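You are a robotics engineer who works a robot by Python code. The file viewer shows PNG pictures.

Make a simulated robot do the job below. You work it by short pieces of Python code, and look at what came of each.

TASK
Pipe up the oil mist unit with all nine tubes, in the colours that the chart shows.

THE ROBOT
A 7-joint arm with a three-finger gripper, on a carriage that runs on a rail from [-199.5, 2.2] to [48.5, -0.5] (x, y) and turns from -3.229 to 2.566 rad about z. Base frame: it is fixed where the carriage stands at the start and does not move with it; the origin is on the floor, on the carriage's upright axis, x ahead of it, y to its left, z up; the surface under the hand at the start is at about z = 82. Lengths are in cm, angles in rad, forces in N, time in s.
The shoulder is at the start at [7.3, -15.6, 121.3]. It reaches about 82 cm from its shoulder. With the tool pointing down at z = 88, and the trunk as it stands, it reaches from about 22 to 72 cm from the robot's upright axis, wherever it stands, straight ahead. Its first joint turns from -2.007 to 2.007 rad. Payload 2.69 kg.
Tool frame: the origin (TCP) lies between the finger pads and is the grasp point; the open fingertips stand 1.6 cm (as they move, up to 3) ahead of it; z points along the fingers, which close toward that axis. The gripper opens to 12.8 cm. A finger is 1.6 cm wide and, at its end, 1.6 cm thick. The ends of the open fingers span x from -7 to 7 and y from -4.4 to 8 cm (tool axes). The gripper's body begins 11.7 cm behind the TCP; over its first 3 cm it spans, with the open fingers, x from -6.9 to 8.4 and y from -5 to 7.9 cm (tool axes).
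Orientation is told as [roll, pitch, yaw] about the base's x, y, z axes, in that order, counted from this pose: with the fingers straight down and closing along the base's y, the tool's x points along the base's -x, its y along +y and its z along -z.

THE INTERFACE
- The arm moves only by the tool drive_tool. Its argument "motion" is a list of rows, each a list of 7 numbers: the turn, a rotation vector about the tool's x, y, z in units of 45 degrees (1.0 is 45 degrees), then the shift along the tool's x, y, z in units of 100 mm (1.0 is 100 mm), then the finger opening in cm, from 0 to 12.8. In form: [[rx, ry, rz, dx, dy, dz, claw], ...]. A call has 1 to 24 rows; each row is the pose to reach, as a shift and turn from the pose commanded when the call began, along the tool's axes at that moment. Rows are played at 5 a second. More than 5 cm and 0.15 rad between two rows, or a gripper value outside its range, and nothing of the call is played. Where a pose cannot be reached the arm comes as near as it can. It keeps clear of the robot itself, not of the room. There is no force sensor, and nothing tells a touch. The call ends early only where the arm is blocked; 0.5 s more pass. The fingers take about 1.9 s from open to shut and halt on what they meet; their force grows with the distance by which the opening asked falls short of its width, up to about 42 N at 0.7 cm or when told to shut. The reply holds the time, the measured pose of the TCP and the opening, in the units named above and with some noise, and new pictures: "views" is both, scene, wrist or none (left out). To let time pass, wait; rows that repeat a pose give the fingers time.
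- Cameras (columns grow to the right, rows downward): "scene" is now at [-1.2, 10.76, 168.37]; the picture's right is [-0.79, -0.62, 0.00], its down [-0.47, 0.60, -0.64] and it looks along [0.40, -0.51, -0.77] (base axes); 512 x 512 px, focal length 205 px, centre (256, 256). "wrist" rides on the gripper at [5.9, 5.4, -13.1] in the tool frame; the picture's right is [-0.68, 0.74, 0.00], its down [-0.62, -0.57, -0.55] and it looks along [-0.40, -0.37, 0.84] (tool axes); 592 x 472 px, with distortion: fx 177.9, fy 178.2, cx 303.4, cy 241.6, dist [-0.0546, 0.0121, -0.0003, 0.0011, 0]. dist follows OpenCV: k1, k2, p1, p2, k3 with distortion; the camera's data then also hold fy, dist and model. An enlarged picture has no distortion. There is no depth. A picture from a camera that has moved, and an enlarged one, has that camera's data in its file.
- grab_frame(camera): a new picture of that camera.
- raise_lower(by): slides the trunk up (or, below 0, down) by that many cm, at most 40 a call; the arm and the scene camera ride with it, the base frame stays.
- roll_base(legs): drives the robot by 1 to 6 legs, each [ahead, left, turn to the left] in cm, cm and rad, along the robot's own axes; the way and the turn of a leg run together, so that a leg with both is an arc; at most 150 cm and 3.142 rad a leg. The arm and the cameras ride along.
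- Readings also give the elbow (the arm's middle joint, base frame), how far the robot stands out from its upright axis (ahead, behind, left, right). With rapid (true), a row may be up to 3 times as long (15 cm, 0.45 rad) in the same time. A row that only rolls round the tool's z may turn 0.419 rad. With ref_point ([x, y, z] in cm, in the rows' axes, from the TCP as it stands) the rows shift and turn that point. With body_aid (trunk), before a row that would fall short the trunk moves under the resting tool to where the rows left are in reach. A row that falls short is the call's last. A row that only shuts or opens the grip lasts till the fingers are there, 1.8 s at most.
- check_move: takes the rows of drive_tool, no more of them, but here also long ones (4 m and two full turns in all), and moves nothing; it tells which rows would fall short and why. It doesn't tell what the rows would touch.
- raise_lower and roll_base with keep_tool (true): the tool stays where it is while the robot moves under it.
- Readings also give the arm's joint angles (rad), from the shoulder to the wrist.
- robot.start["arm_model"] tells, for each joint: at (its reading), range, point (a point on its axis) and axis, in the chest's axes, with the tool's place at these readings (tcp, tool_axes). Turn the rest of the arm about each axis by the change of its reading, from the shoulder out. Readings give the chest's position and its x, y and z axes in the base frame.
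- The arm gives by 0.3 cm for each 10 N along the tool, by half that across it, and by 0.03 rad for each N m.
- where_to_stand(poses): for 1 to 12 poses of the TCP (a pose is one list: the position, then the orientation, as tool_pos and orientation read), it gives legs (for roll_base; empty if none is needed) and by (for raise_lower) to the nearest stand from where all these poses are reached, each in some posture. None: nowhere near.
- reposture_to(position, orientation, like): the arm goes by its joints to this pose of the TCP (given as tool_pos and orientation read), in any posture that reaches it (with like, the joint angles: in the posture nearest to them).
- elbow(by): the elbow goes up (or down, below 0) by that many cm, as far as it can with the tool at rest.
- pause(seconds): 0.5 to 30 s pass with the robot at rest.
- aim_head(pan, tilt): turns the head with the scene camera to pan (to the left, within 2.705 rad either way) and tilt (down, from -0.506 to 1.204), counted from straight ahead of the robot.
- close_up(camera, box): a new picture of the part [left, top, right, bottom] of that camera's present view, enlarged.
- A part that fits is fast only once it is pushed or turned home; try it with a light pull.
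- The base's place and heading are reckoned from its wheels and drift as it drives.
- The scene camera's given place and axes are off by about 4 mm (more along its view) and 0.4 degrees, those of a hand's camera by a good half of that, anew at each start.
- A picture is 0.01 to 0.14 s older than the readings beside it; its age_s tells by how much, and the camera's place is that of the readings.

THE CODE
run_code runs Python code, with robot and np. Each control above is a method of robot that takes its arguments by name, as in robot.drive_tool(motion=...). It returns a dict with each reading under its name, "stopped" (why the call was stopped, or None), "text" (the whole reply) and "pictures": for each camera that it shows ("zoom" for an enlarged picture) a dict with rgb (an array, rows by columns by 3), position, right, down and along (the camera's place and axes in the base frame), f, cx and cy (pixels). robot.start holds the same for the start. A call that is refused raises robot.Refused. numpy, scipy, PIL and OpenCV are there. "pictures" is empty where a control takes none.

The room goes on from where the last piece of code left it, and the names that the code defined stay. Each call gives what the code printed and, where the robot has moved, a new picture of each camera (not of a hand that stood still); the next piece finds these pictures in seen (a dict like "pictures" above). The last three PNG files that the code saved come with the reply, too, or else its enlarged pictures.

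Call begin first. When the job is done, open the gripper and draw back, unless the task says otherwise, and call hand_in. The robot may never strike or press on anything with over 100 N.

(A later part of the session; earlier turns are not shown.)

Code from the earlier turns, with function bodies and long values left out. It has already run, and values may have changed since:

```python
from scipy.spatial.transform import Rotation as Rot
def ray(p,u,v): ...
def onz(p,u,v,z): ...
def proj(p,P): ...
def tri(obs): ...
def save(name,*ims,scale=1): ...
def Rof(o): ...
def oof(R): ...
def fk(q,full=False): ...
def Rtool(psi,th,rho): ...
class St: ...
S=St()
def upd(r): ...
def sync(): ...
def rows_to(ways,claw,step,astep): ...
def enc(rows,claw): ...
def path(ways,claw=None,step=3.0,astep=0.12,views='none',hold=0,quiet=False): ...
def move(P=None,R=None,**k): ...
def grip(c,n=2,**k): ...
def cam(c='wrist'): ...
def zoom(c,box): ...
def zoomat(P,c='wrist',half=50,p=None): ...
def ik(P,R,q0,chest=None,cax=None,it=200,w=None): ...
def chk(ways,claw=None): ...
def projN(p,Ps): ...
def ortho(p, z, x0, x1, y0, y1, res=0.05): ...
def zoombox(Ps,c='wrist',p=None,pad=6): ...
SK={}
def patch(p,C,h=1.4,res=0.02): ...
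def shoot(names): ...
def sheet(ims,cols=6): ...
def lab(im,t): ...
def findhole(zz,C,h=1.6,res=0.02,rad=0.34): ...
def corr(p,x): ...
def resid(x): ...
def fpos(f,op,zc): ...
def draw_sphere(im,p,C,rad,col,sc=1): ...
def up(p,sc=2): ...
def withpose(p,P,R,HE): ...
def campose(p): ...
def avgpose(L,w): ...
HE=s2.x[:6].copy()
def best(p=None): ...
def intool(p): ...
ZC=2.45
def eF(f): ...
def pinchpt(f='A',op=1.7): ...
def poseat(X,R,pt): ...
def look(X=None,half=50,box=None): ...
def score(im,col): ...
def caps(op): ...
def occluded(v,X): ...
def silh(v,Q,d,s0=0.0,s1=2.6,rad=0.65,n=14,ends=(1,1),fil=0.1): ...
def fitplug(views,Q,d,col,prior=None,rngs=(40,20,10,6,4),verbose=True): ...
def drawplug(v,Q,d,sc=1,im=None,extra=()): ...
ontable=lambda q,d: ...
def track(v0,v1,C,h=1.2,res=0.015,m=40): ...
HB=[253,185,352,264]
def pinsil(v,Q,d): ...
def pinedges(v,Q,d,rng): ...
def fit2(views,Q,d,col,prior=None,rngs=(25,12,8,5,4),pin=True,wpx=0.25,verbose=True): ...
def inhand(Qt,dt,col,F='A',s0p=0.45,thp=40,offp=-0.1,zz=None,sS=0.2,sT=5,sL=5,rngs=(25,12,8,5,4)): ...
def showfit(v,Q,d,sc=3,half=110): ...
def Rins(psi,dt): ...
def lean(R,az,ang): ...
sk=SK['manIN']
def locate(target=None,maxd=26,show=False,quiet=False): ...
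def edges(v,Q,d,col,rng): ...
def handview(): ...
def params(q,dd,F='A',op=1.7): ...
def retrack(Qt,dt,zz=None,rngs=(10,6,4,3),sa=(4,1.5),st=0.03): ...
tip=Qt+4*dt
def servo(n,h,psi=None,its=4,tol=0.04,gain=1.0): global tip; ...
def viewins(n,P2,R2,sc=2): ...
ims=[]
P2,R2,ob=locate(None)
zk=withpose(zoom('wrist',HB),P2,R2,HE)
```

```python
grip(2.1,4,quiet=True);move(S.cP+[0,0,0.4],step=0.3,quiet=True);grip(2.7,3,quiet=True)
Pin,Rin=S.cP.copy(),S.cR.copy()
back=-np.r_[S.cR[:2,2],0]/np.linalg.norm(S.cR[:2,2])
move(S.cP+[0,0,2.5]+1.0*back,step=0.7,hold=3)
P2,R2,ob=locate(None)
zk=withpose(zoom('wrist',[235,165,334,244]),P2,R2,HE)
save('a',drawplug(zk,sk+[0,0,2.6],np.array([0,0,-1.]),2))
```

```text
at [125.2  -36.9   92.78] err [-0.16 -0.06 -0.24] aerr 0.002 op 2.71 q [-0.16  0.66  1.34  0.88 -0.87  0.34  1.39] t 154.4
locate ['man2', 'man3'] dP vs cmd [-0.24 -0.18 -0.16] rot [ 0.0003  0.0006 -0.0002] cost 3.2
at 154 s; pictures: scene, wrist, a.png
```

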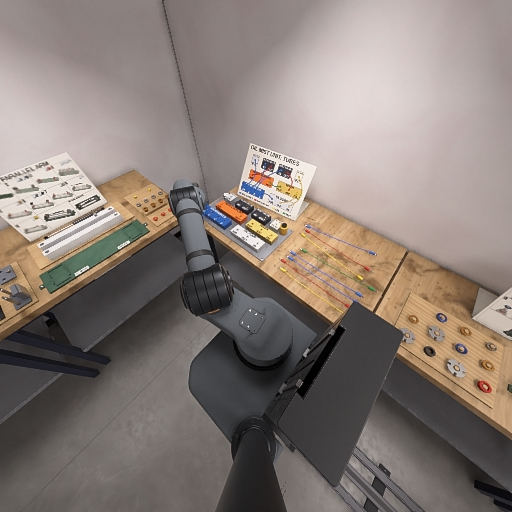

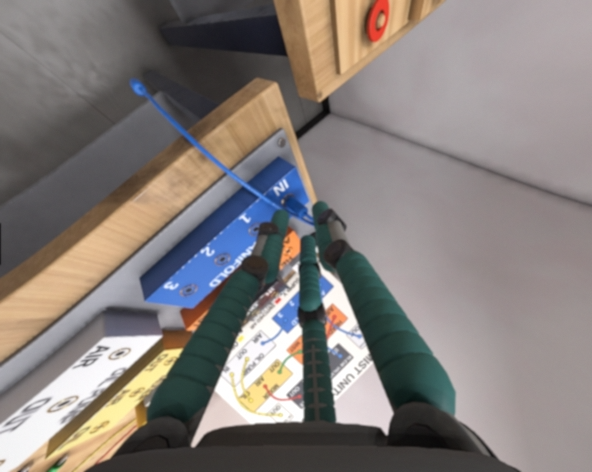

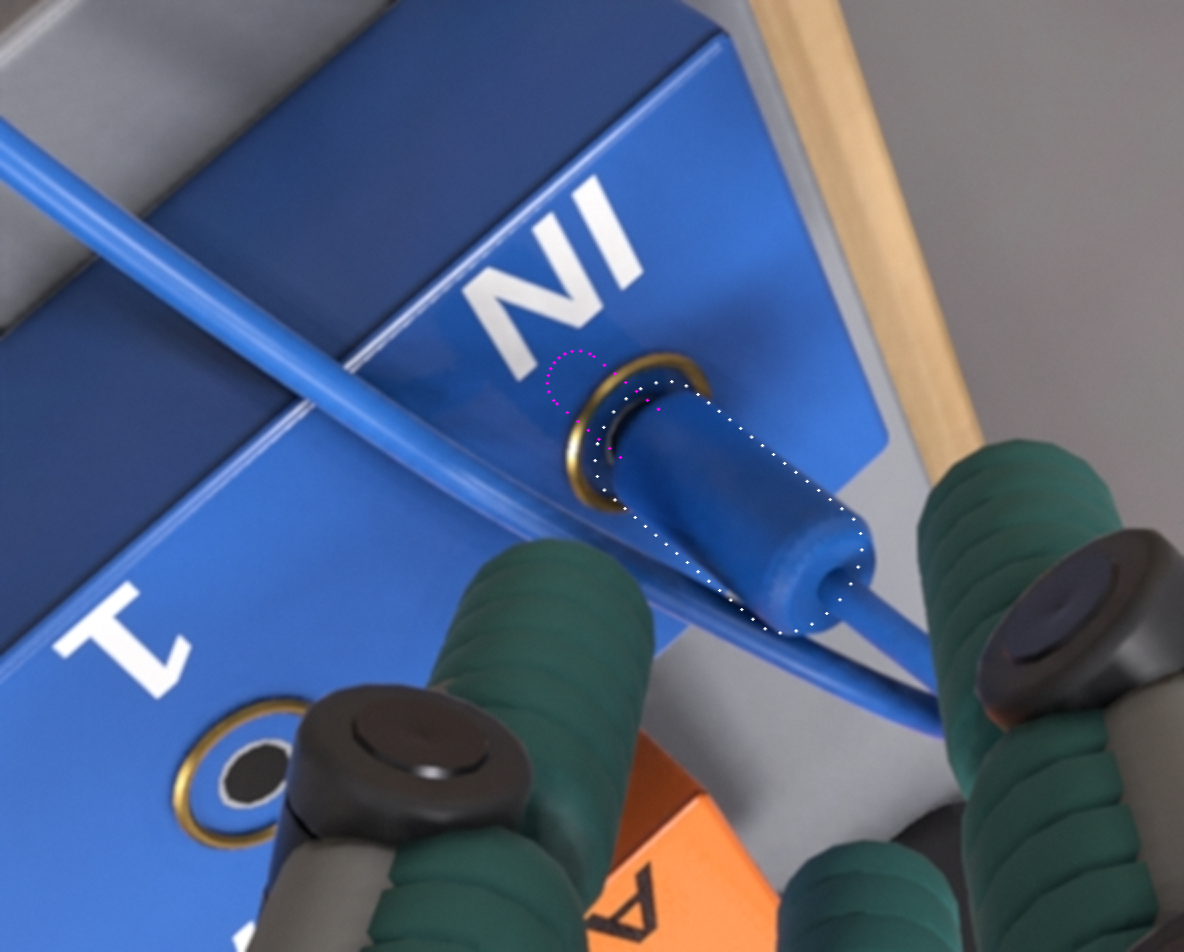

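```python
DN=np.array([0,0,-1.])
def gapfit(n,zk,col='any',g0=0.1,rngs=(10,6,4,3)):
    sk=SK[n]
    def pr(q,dd):
        t=q+dd*((sk[2]-0.3-q[2])/dd[2]);return np.r_[(t-sk)[:2]/0.015,dd[:2]/0.04]
    q,dd=fit2([zk],sk+[0,0,2.6+g0],DN,col,pr,pin=False,rngs=rngs,verbose=False)
    print(n,'gap %.2f'%((q+2.6*dd)[2]-sk[2]),'tilt',np.degrees(dd[:2]).round(1));return q,dd
q,dd=gapfit('manIN',zk,g0=0.25);im0=showfit(zk,q,dd)
off=P2-S.cP   # true minus commanded
def pressat(n,h,op=0.85,bk=0.2): return SK[n]+[0,0,2.6+0.66+h]+bk*back-off-S.cR@pinchpt('A',op)
move(pressat('manIN',0.9),step=0.7,hold=2,quiet=True)
P2,R2,ob=locate(None);off=P2-S.cP
move(pressat('manIN',0.8),step=0.7,hold=2,quiet=True)
grip(0.85,3)
P2,R2,ob=locate(None);print((P2+R2@pinchpt('A',0.85)-sk).round(2))
zk=withpose(zoom('wrist',HB),P2,R2,HE)
save('a',im0,drawplug(zk,q,dd,2)[100:760,300:1000])
```

```text
manIN gap 0.18 tilt [-0.7 -0.2]
locate ['man1', 'man2', 'man3'] dP vs cmd [-0.24 -0.1  -0.18] rot [ 0.0004 -0.0011 -0.0019] cost 4.0
at [126.15 -37.76  91.79] err [-0.06  0.11 -0.2 ] aerr 0.002 op 0.85 q [-0.06  0.55  1.4   0.8  -0.85  0.38  1.36] t 157.5
locate ['man1', 'man2', 'man3'] dP vs cmd [-0.17 -0.1  -0.19] rot [-0.     -0.0015 -0.0016] cost 4.6
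[-0.07  0.15  4.05]
at 158 s; pictures: scene, wrist, a.png
```

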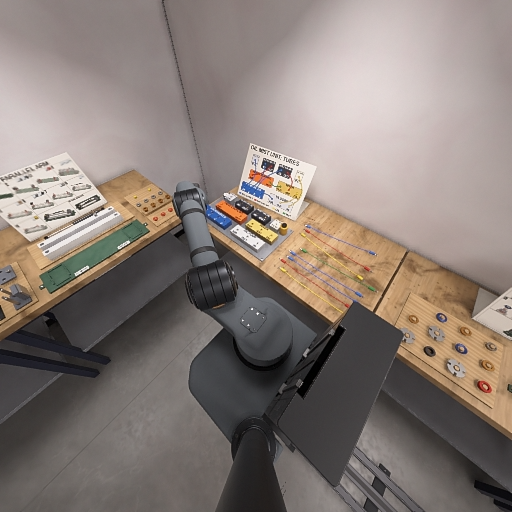

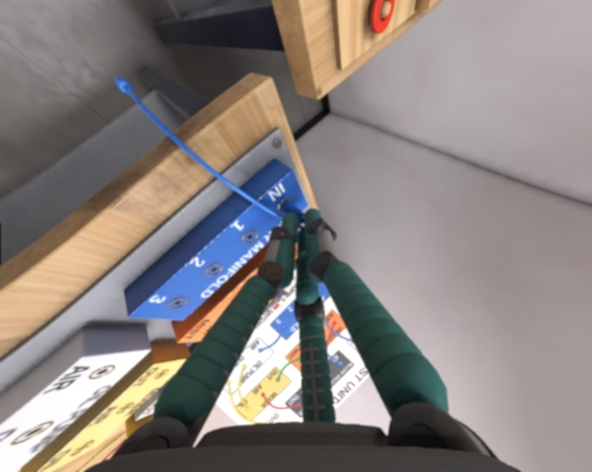

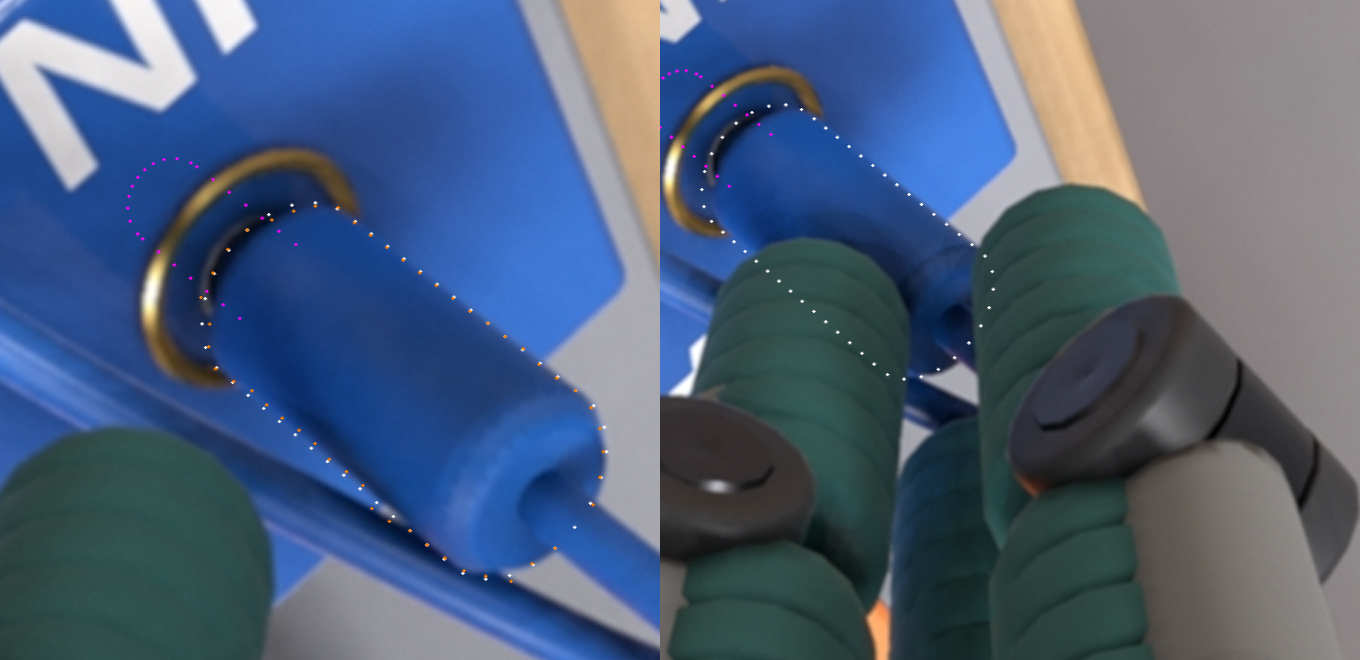

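```python
ims=[]
for i in range(6):
    move(S.cP+[0,0,-0.25],step=0.3,hold=2,quiet=True)
    P2,R2,ob=locate(None,quiet=True)
    print((P2+R2@pinchpt('A',0.85)-sk).round(2),'give',(S.P-S.cP).round(2),S.op,ob,Rot.from_matrix(S.R@S.cR.T).as_rotvec().round(3))
    zk=zoom('wrist',HB);ims.append(up(zk,2)[200:700,380:780])
    if (S.P-S.cP)[2]>0.75: break
save('a',*ims[-4:])
```

```text
[-0.08  0.14  3.87] give [-0.13 -0.03 -0.14] 0.85 ['man1', 'man2', 'man3'] [-0.     0.002  0.001]
[-0.08  0.12  3.56] give [ 0.   -0.05 -0.14] 0.85 ['man1', 'man2', 'man3'] [-0.     0.002  0.001]
[-0.03  0.14  3.42] give [-0.19  0.   -0.17] 0.89 ['man1', 'man2', 'man3'] [0.    0.001 0.   ]
[-0.02  0.14  3.37] give [-0.18  0.01  0.05] 0.89 ['man1', 'man2', 'man3'] [-0.002  0.     0.   ]
[-0.02  0.07  3.33] give [-0.09 -0.05  0.35] 0.89 ['man1', 'man2', 'man3'] [-0.006 -0.004  0.001]
[0.  0.  3.3] give [ 0.06 -0.09  0.59] 0.89 ['man1', 'man2', 'man3'] [-0.009 -0.007  0.002]
at 165 s; pictures: scene, wrist, a.png
```

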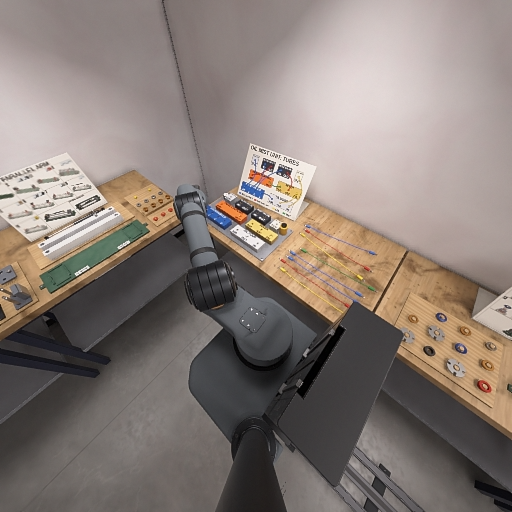

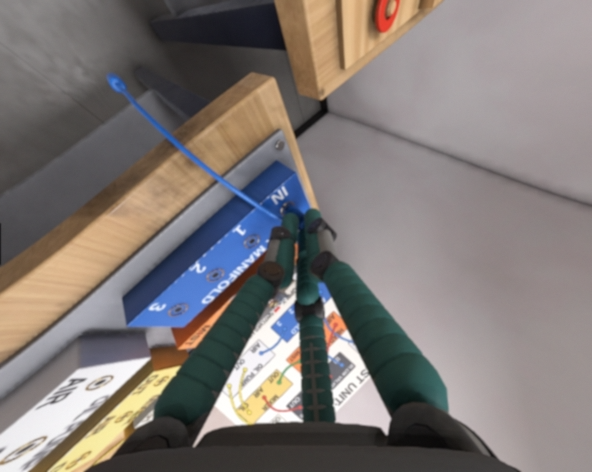

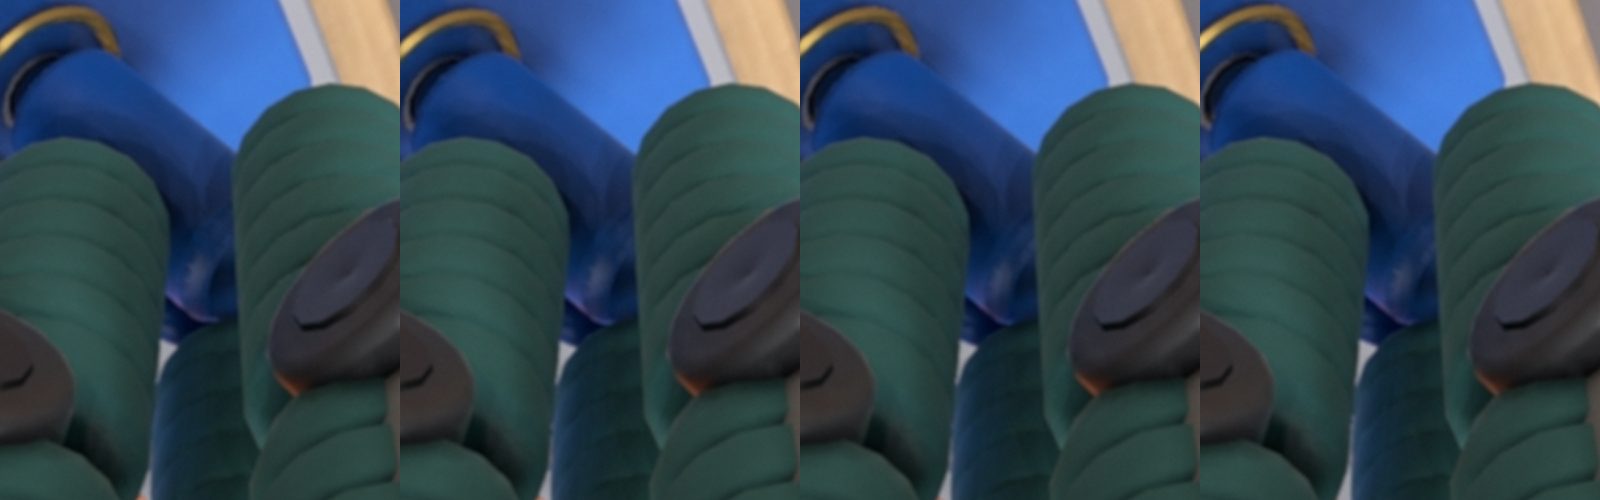

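```python
ims=[];rad=np.r_[sk[:2]-[60,-1],0];rad/=np.linalg.norm(rad)
for i in range(4):
    move(S.cP+[0,0,-0.22]-0.07*rad,step=0.3,hold=2,quiet=True) if (S.P-S.cP)[2]<1.2 else None
    P2,R2,ob=locate(None,quiet=True)
    print((P2+R2@pinchpt('A',0.85)-sk).round(2),'give',(S.P-S.cP).round(2),S.op,ob,Rot.from_matrix(S.R@S.cR.T).as_rotvec().round(3))
    zk=zoom('wrist',HB);ims.append(up(zk,2)[160:660,330:780])
save('a',*ims[-4:])
```

```text
[0.   0.04 2.99] give [-0.05 -0.04  0.47] 0.89 ['man1', 'man2', 'man3'] [-0.01  -0.006  0.001]
[-0.06  0.04  2.9 ] give [-0.02 -0.05  0.64] 0.89 ['man1', 'man2', 'man3'] [-0.009 -0.006  0.   ]
[-0.14  0.06  2.77] give [ 0.01 -0.03  0.84] 0.89 ['man2', 'man3'] [-0.013 -0.009  0.   ]
[-0.16  0.04  2.73] give [ 0.07 -0.11  1.03] 0.89 ['man2', 'man3'] [-0.016 -0.012  0.001]
at 168 s; pictures: scene, wrist, a.png
```

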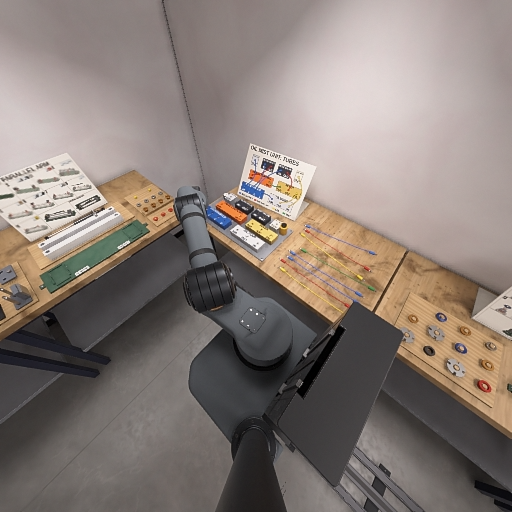

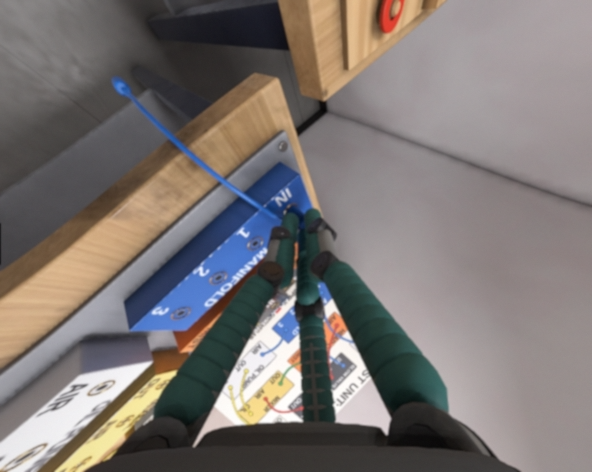

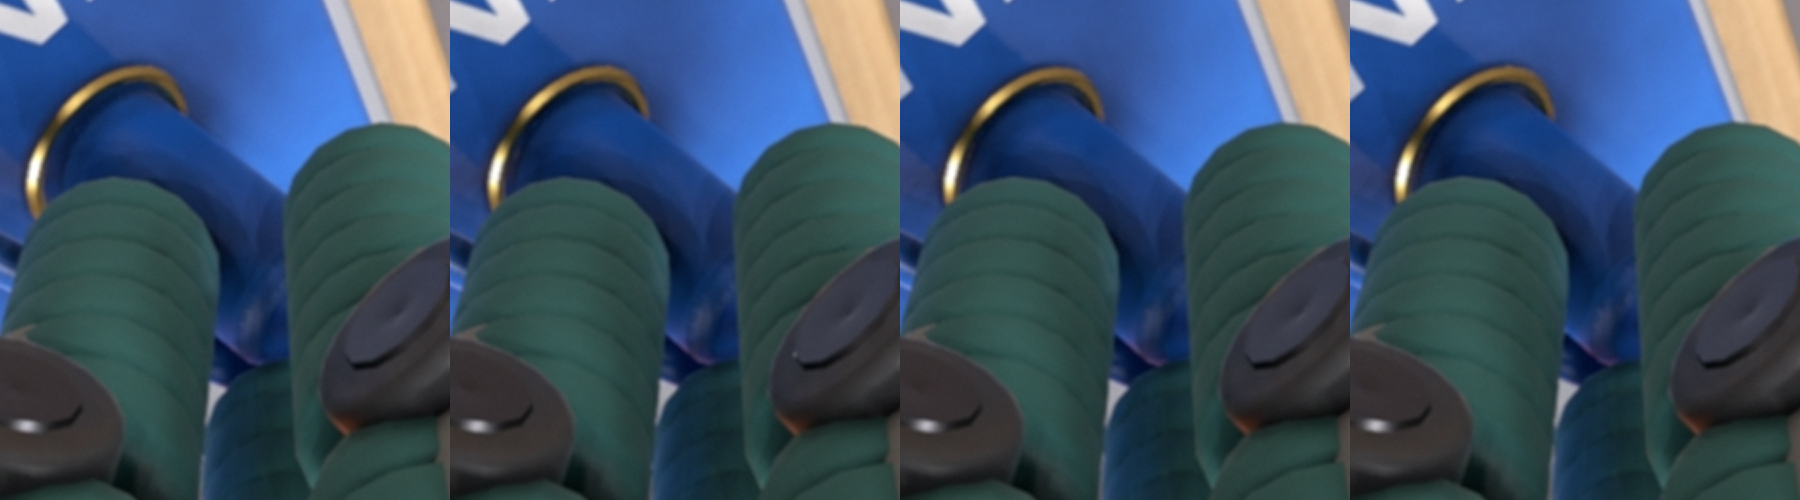

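```python
move(S.cP+[0,0,1.7]+0.25*rad,step=0.6,quiet=True);grip(3.0,3,quiet=True)
move(S.cP+[0,0,1.0]+1.0*back,step=0.7,hold=3)
P2,R2,ob=locate(None)
zk=withpose(zoom('wrist',[235,165,334,244]),P2,R2,HE);q,dd=gapfit('manIN',zk,g0=0.0);im0=showfit(zk,q,dd)
move(S.cP+[0,0,5]+10*back,step=1.5,hold=3)
save('a',im0,zoomat([122,-32,78],c='scene',half=43))
```

```text
at [125.39 -37.05  92.23] err [-0.12  0.07 -0.08] aerr 0.004 op 2.97 q [-0.13  0.64  1.38  0.86 -0.91  0.34  1.44] t 171.2
locate ['man2', 'man3'] dP vs cmd [-0.25 -0.07 -0.18] rot [ 0.0001  0.0003 -0.0003] cost 3.5
manIN gap -0.20 tilt [0.2 0. ]
at [118.6  -29.74  97.14] err [-0.18 -0.02 -0.17] aerr 0.004 op 2.97 q [-0.72  1.28  1.15  1.15 -1.03  0.25  1.57] t 173.6
at 174 s; pictures: scene, wrist, a.png
```

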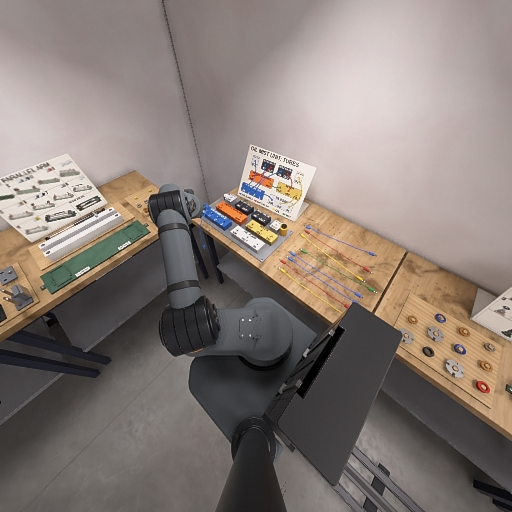

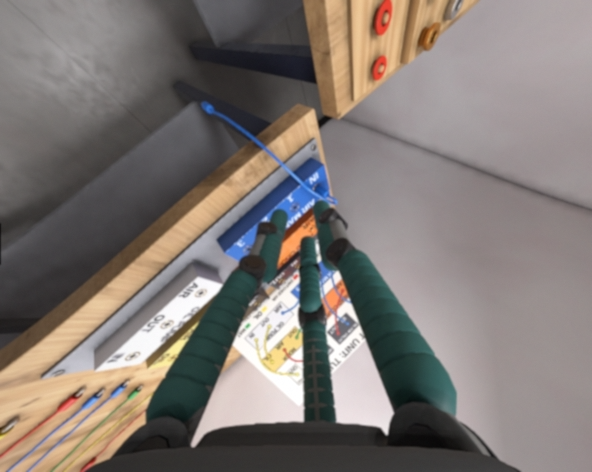

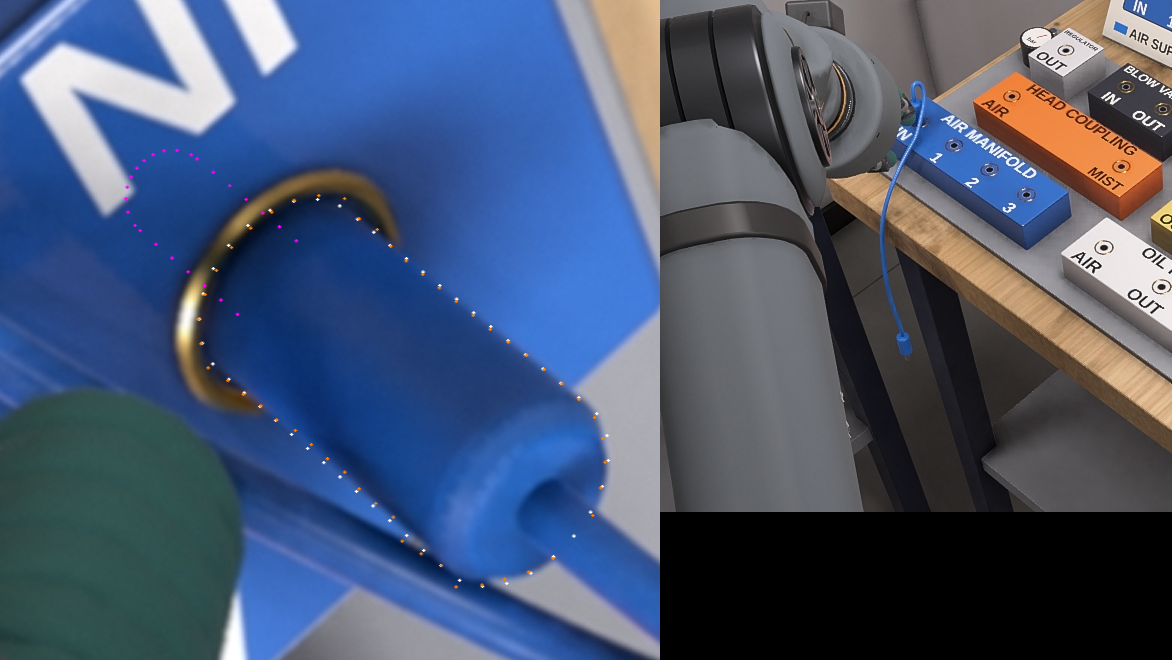

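```python
p=cam();P,R=best(p);pw=withpose(p,P,R,HE)
zs=zoomat([122,-32,78],c='scene',half=43)
X,e=tri([(pw,207,107),(zs,244,344)]);print(X,e)
zw=look(X);Q,d=fit2([zw],X+[0,0,1.3],DN,'blue',lambda q,dd:np.r_[(q+1.3*dd-X)/0.5,dd[:2]/0.15])
save('a',showfit(zw,Q,d))
print(S.chest,S.r['trunk travel left (down, up)'])
for psi in [-40,-50,-60,-70]:
  for dz in [0,-10,-15,-20,-25]:
    R=Rtool(psi,46,150);P,_=poseat(Q+0.4*d,R,pinchpt());q,e=ik(P,R,S.q,chest=S.chest+[0,0,dz]);print(psi,dz,q.round(2),round(e,2))
```

```text
[123.63126025 -28.24341836  65.93185132] [0.0, 0.0]
fit rear [123.61 -28.35  67.3 ] dir [ 0.031  0.012 -0.999] n 47 med px 0.31 bias [0.7 0. ]
[ 48.31  -0.5  122.38] [-84.1, 14.9]
-40 0 [-0.01  0.34  2.29  0.03 -1.46  0.29  2.08] 0.0
-40 -10 [-0.69  1.2   1.88  0.41 -1.2   0.16  1.76] 0.0
-40 -15 [-0.81  1.33  1.7   0.59 -1.18  0.15  1.73] 0.0
-40 -20 [-0.86  1.39  1.53  0.76 -1.15  0.14  1.71] 0.01
-40 -25 [-0.86  1.39  1.36  0.93 -1.12  0.15  1.67] 0.0
-50 0 [ 0.18  0.    2.17  0.27 -1.67  0.52  2.43] 0.61
-50 -10 [-0.61  1.03  1.92  0.33 -1.26  0.39  1.88] 0.0
-50 -15 [-0.76  1.2   1.74  0.5  -1.22  0.38  1.83] 0.0
-50 -20 [-0.83  1.28  1.57  0.66 -1.19  0.38  1.79] 0.0
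-50 -25 [-0.86  1.31  1.41  0.8  -1.15  0.39  1.74] 0.01
-60 0 [ 0.25 -0.14  2.13  0.3  -1.56  0.66  2.43] 2.26
-60 -10 [-0.44  0.75  1.93  0.3  -1.3   0.64  1.99] 0.01
-60 -15 [-0.62  0.97  1.77  0.44 -1.26  0.62  1.91] 0.0
-60 -20 [-0.72  1.09  1.61  0.57 -1.22  0.62  1.86] 0.0
-60 -25 [-0.77  1.14  1.46  0.69 -1.18  0.63  1.8 ] 0.0
-70 0 [ 0.16 -0.05  2.12  0.28 -1.46  0.73  2.42] 4.07
-70 -10 [ 0.09  0.    1.94  0.27 -1.31  0.97  2.09] 0.05
-70 -15 [-0.38  0.62  1.79  0.37 -1.27  0.88  1.97] 0.0
-70 -20 [-0.53  0.8   1.65  0.48 -1.24  0.88  1.9 ] 0.0
-70 -25 [-0.6   0.89  1.5   0.58 -1.2   0.89  1.84] 0.01
at 174 s; pictures: a.png
```

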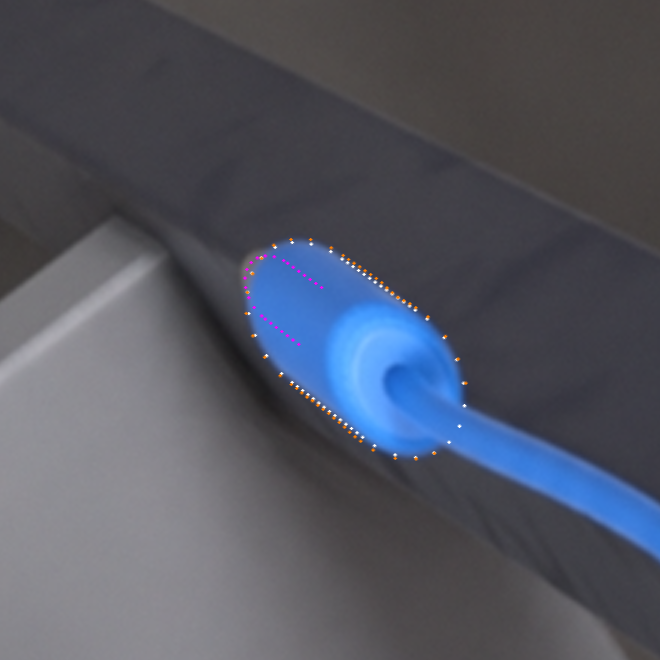

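```python
print('other bench corner',onz(pw,335,118,82).round(1),onz(pw,325,0,82).round(1),'ours',onz(pw,312,107,82).round(1))
def trunk(dz):
    z0=S.chest[2];upd(robot.raise_lower(by=dz));S.cP=S.cP+[0,0,dz];print('trunk',S.chest,'err',(S.P-S.cP).round(2))
Rh=Rtool(-52,48,150);bk=-np.r_[Rh[:2,2],0]/np.linalg.norm(Rh[:2,2])
move([113,-17,96],Rh,claw=3.6)
trunk(-13)
ways=[poseat(Q+0.35*d+9*bk+[0,0,5],Rh,pinchpt()),poseat(Q+0.35*d+4*bk+[0,0,2.5],Rh,pinchpt())];print(chk(ways))
path(ways,step=2,hold=3)
zw2=look(Q+1.5*d)
Q,d=fit2([zw,zw2],Q,d,'blue',lambda q,dd:np.r_[dd[:2]/0.15],rngs=(40,25,12,8,5,4))
save('a',showfit(zw,Q,d),showfit(zw2,Q,d))
```

```text
other bench corner [137.2 -34.7  82. ] [138.  -22.5  82. ] ours [133.3 -30.7  82. ]
at [112.82 -16.93  96.05] err [-0.18  0.07  0.05] aerr 0.006 op 3.55 q [-1.65  1.96  1.32  0.9  -1.35  0.52  1.98] t 175.5
trunk [ 48.28  -0.57 109.63] err [-0.25  0.12 -0.04]
every row is in reach
at [119.69 -23.31  70.46] err [-0.01  0.01 -0.01] aerr 0.002 op 3.55 q [-0.99  1.39  1.74  0.52 -1.41  0.43  2.04] t 180.0
fit rear [123.71 -28.58  66.51] dir [ 0.02   0.032 -0.999] n 108 med px 0.62 bias [-0.1 -0.3]
at 180 s; pictures: scene, wrist, a.png
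```

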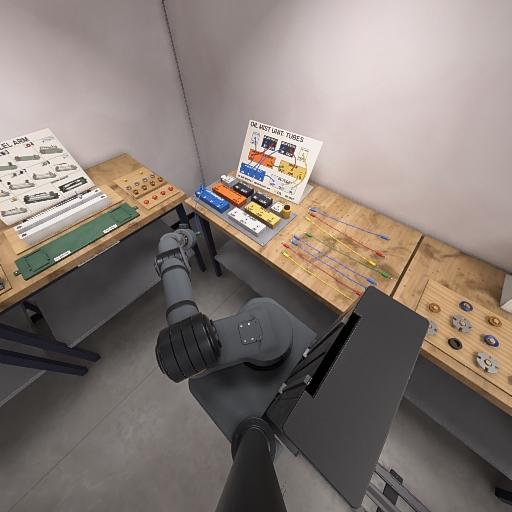

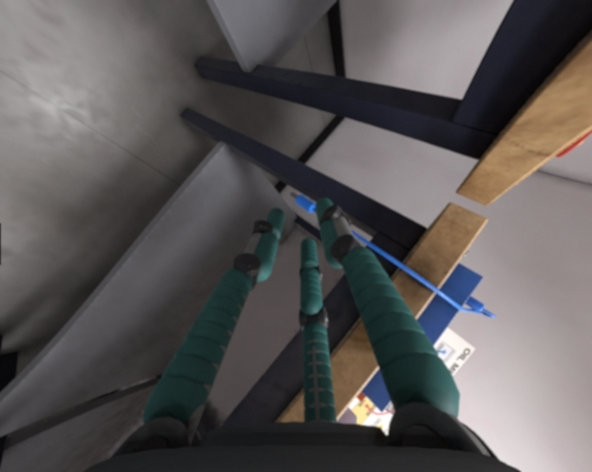

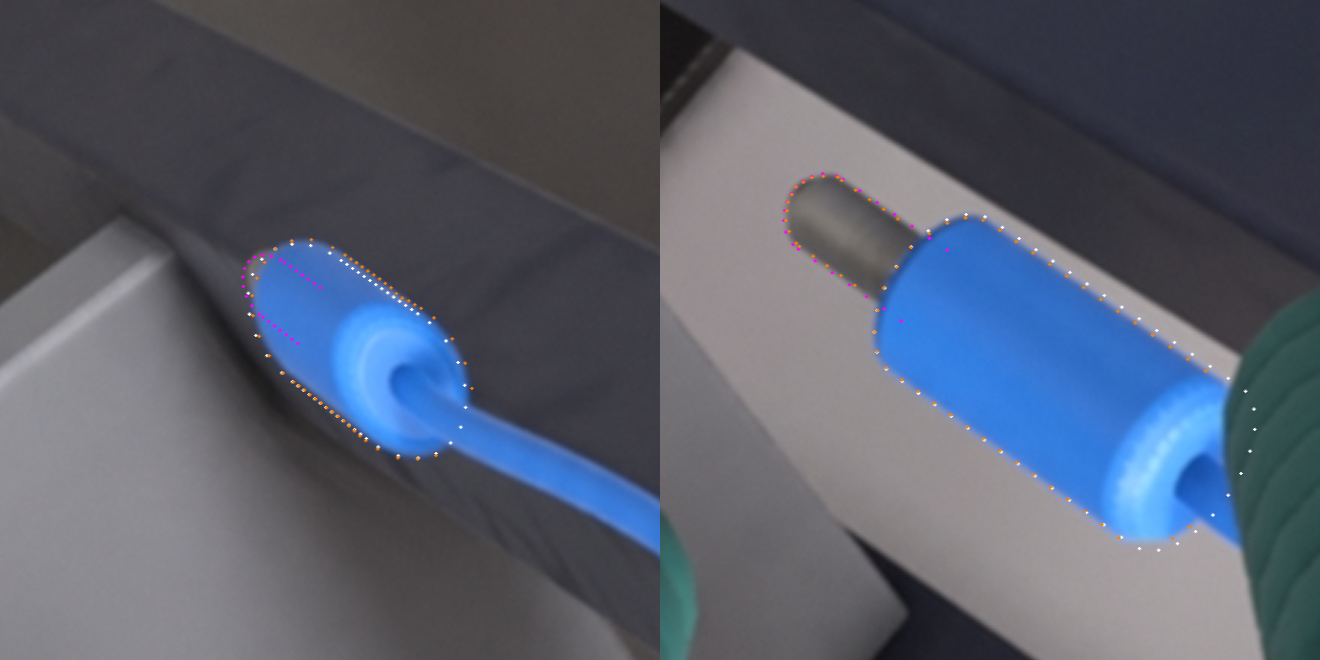

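```python
Rh=Rins(-52,np.cos(np.radians(48))*np.array([0,0,1.])+np.sin(np.radians(48))*eF('A'))
Rh=Rot.from_rotvec(np.cross(DN,d)).as_matrix()@Rh
Pg,_=poseat(Q+0.35*d,Rh,pinchpt())
path([(Pg+2.5*bk,Rh),(Pg,Rh)],step=1,hold=3)
zw3=look(box=HB)
Q,d=fit2([zw,zw2,zw3],Q,d,'blue',lambda q,dd:np.r_[dd[:2]/0.15],rngs=(25,12,8,5,4))
Q3,d3=fit2([zw3],Q,d,'blue',lambda q,dd:np.r_[(q-Q)/0.15,(dd-d)/0.03],rngs=(25,12,8,5,4))
Qt=zw3['R'].T@(Q3-zw3['P']);dt=zw3['R'].T@d3;print('theta %.1f lat %.1f s0 %.2f off %.2f side %.2f'%params(Qt,dt))
save('a',showfit(zw3,Q3,d3))
```

```text
at [122.16 -26.68  67.05] err [-0.07  0.06 -0.16] aerr 0.006 op 3.55 q [-0.68  1.1   1.86  0.41 -1.38  0.38  2.05] t 182.9
fit rear [123.7  -28.51  66.56] dir [ 0.032 -0.009 -0.999] n 166 med px 1.15 bias [ 0.4 -0.2]
fit rear [123.7  -28.55  66.61] dir [ 0.04  -0.002 -0.999] n 61 med px 0.61 bias [-0.8 -0.1]
theta 45.8 lat -0.2 s0 0.57 off -0.00 side 0.06
at 183 s; pictures: scene, wrist, a.png
```

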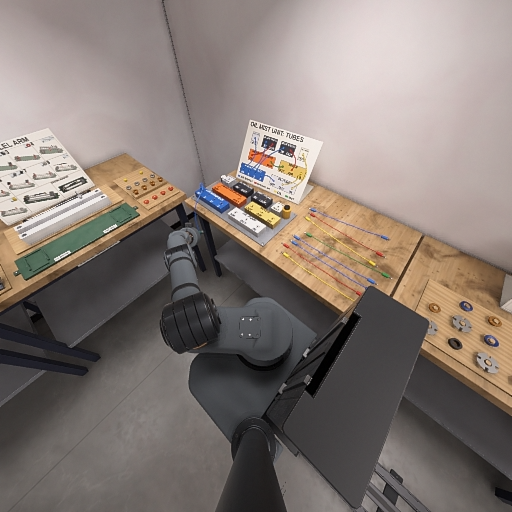

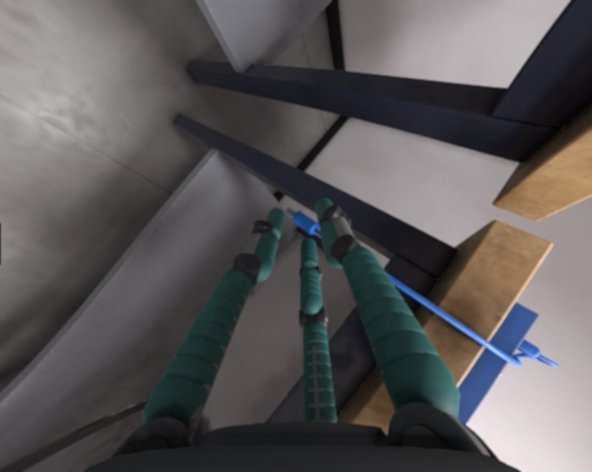

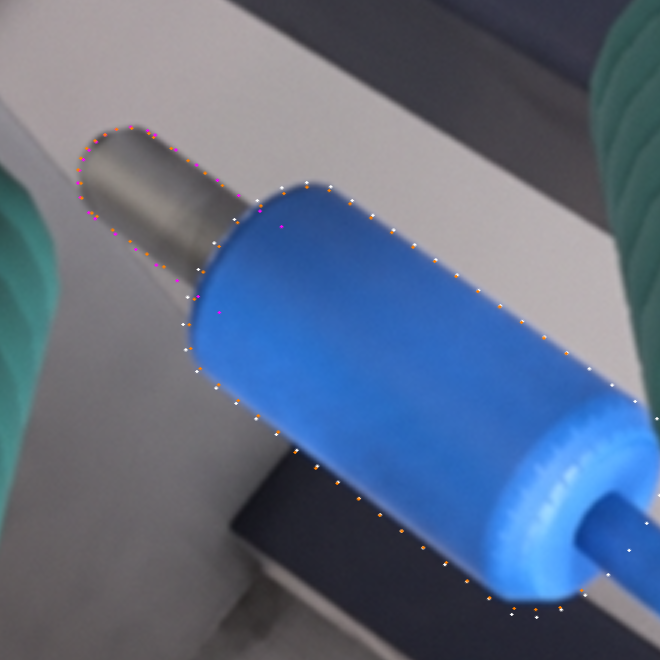

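```python
move(S.cP+[0,0,0.15],hold=2,quiet=True)
grip(2.2,3,quiet=True);grip(0.9,4)
Qt,dt,zh=inhand(Qt+0.15*dt,dt,'blue',s0p=0.4,thp=46,offp=0)
save('a',showfit(zh,Qt,dt))
```

```text
at [122.08 -26.65  67.19] err [-0.15  0.09 -0.17] aerr 0.006 op 1.71 q [-0.69  1.11  1.85  0.42 -1.38  0.38  2.05] t 186.2
fit rear [-0.98  0.58  2.4 ] dir [ 0.664 -0.334  0.669] n 38 med px 0.27 bias [-0.6 -0.2]
theta 48.0 lat 2.5 s0 0.26 off -0.17 side 0.03 tip [ 1.68 -0.75  5.08]
at 186 s; pictures: scene, wrist, a.png
```

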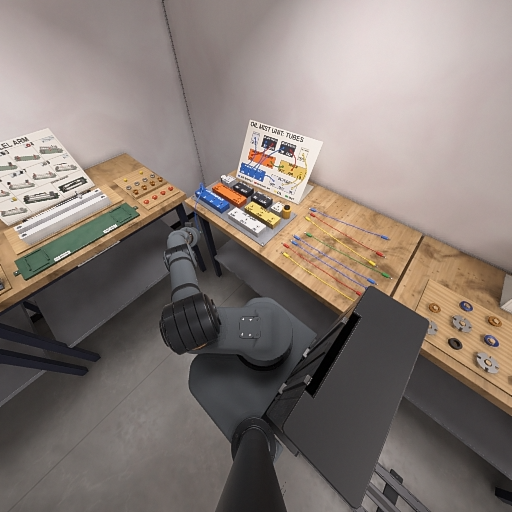

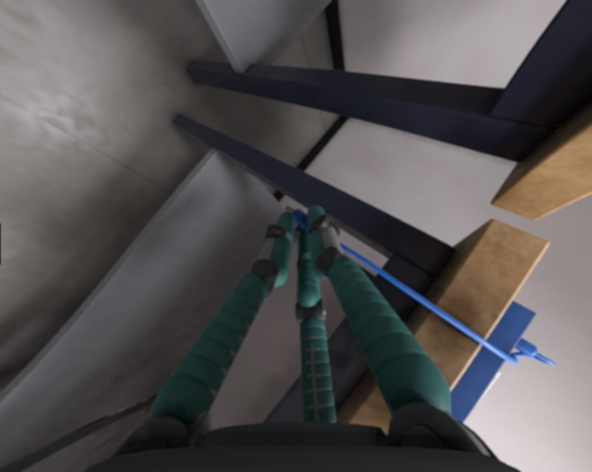

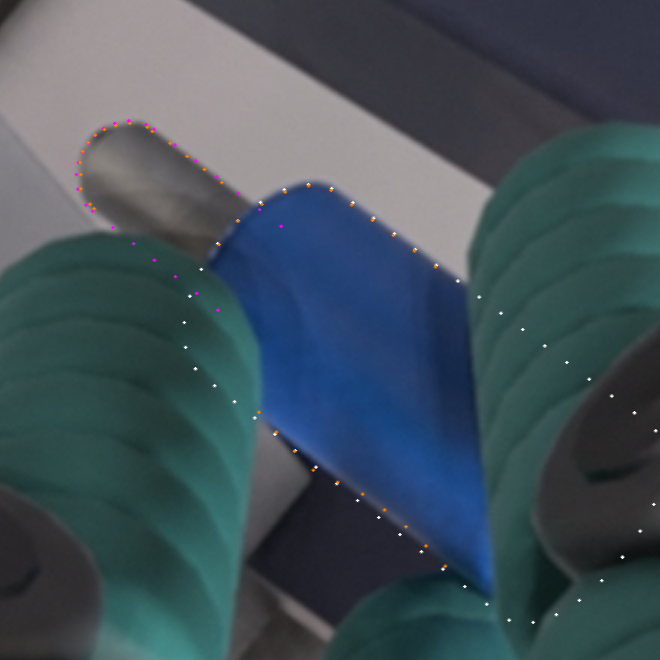

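```python
tip=Qt+4*dt;Ri=Rins(-45,dt)
ways=[poseat([124,-24,66],S.cR,tip),poseat([125,-22,80],Ri,tip),poseat([127,-25,95],Ri,tip),poseat([130,-33,101],Rins(-38,dt),tip)];print(chk(ways))
path(ways,step=2,hold=4)
save('a',zoom('wrist',[150,60,450,300]),zoomat([127,-40,92],c='scene',half=43))
```

```text
every row is in reach
at [127.76 -31.25 105.85] err [-0.18  0.25  0.09] aerr 0.004 op 1.71 q [-0.12  0.55  0.78  1.09 -0.52  0.56  0.81] t 192.7
at 193 s; pictures: scene, wrist, a.png
```

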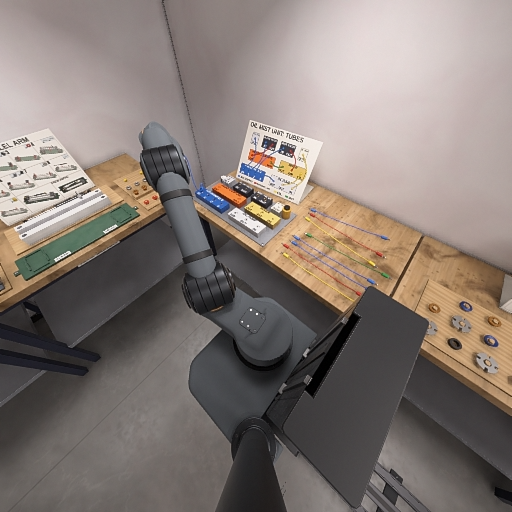

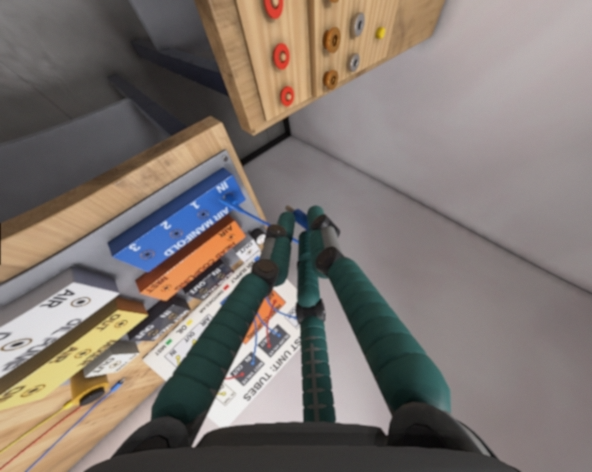

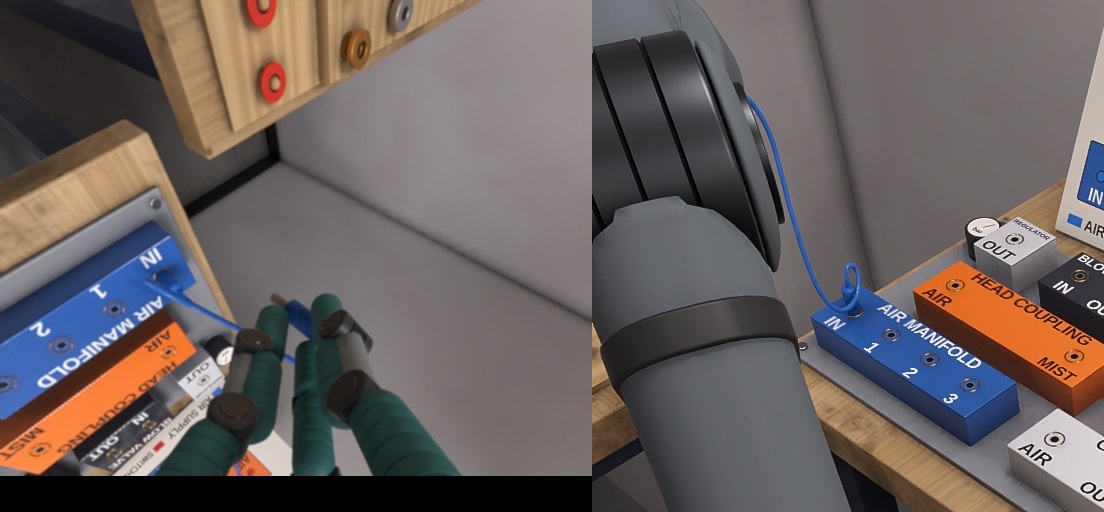

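```python
Ri=Rins(-38,dt)
ways=[poseat([123,-35,102],Ri,tip),poseat([120,-43,101],Ri,tip),poseat([121,-51,97],Ri,tip)];print(chk(ways+[poseat(SK['reg']+[0,0,3],Ri,tip),poseat(SK['reg']+[0,0,-3],Ri,tip)]))
path(ways,step=2,hold=4)
save('a',zoom('wrist',[150,60,450,300]),zoomat([124,-46,92],c='scene',half=43))
```

```text
every row is in reach
at [118.76 -49.54 101.73] err [-0.18 -0.04 -0.03] aerr 0.004 op 1.71 q [0.42 0.28 0.78 1.26 0.05 0.31 0.22] t 196.4
at 196 s; pictures: scene, wrist, a.png
```

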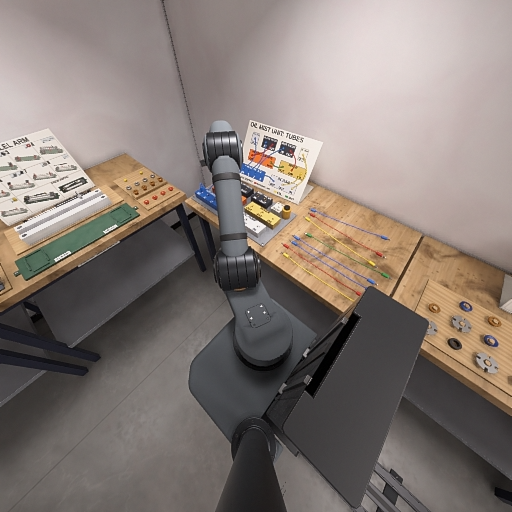

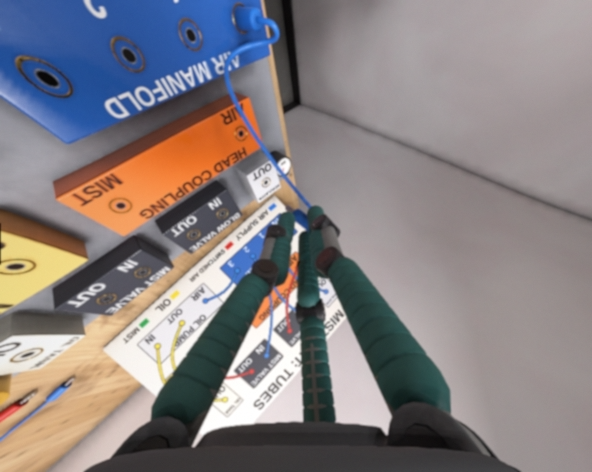

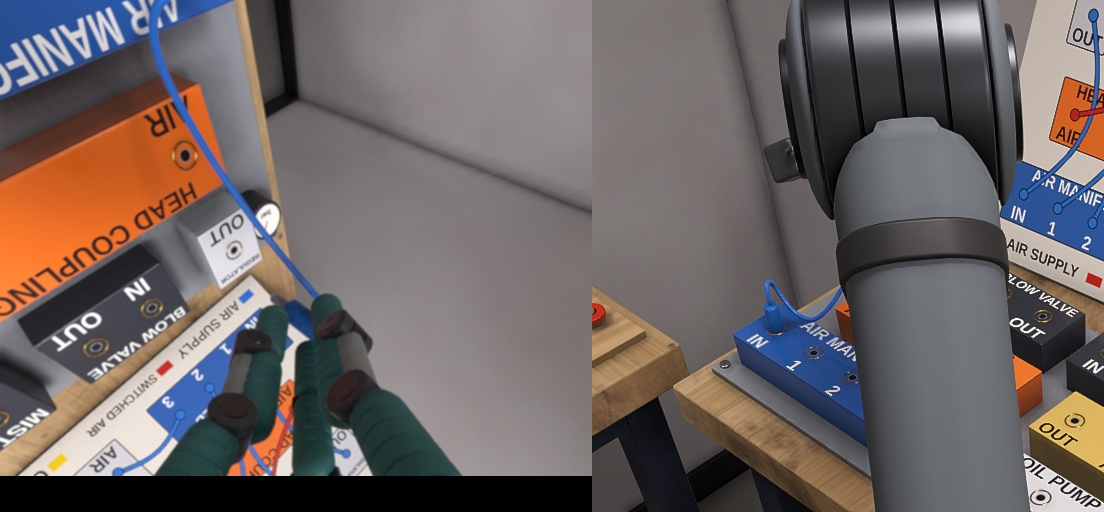

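```python
sk=SK['reg']
path([poseat(sk+[1.5,2,8],Ri,tip),poseat(sk+[0,0,4.5],Ri,tip),poseat(sk+[0,0,2.2],Ri,tip)],step=1.5,hold=3)
Qt,dt,zh=retrack(Qt,dt);tip=Qt+4*dt
P2,R2,ob=locate('reg',show=True);print((P2+R2@tip-sk).round(2))
save('a',showfit(zh,Qt,dt),viewins('reg',P2,R2))
```

```text
at [122.38 -55.01  93.17] err [ 0.03  0.06 -0.07] aerr 0.004 op 1.71 q [0.52 0.18 1.18 0.77 0.   0.41 0.22] t 199.1
theta 49.1 lat 2.9 s0 0.26 off -0.17 side 0.03 tip [ 1.74 -0.75  5.03]
locate ['reg', 'blowIN', 'blowOUT', 'mistIN', 'headAIR'] dP vs cmd [-0.02  0.12 -0.07] rot [-0.0001 -0.0008 -0.0021] cost 1.4
[-0.05  0.18  2.13]
at 199 s; pictures: scene, wrist, loc.png, a.png
```

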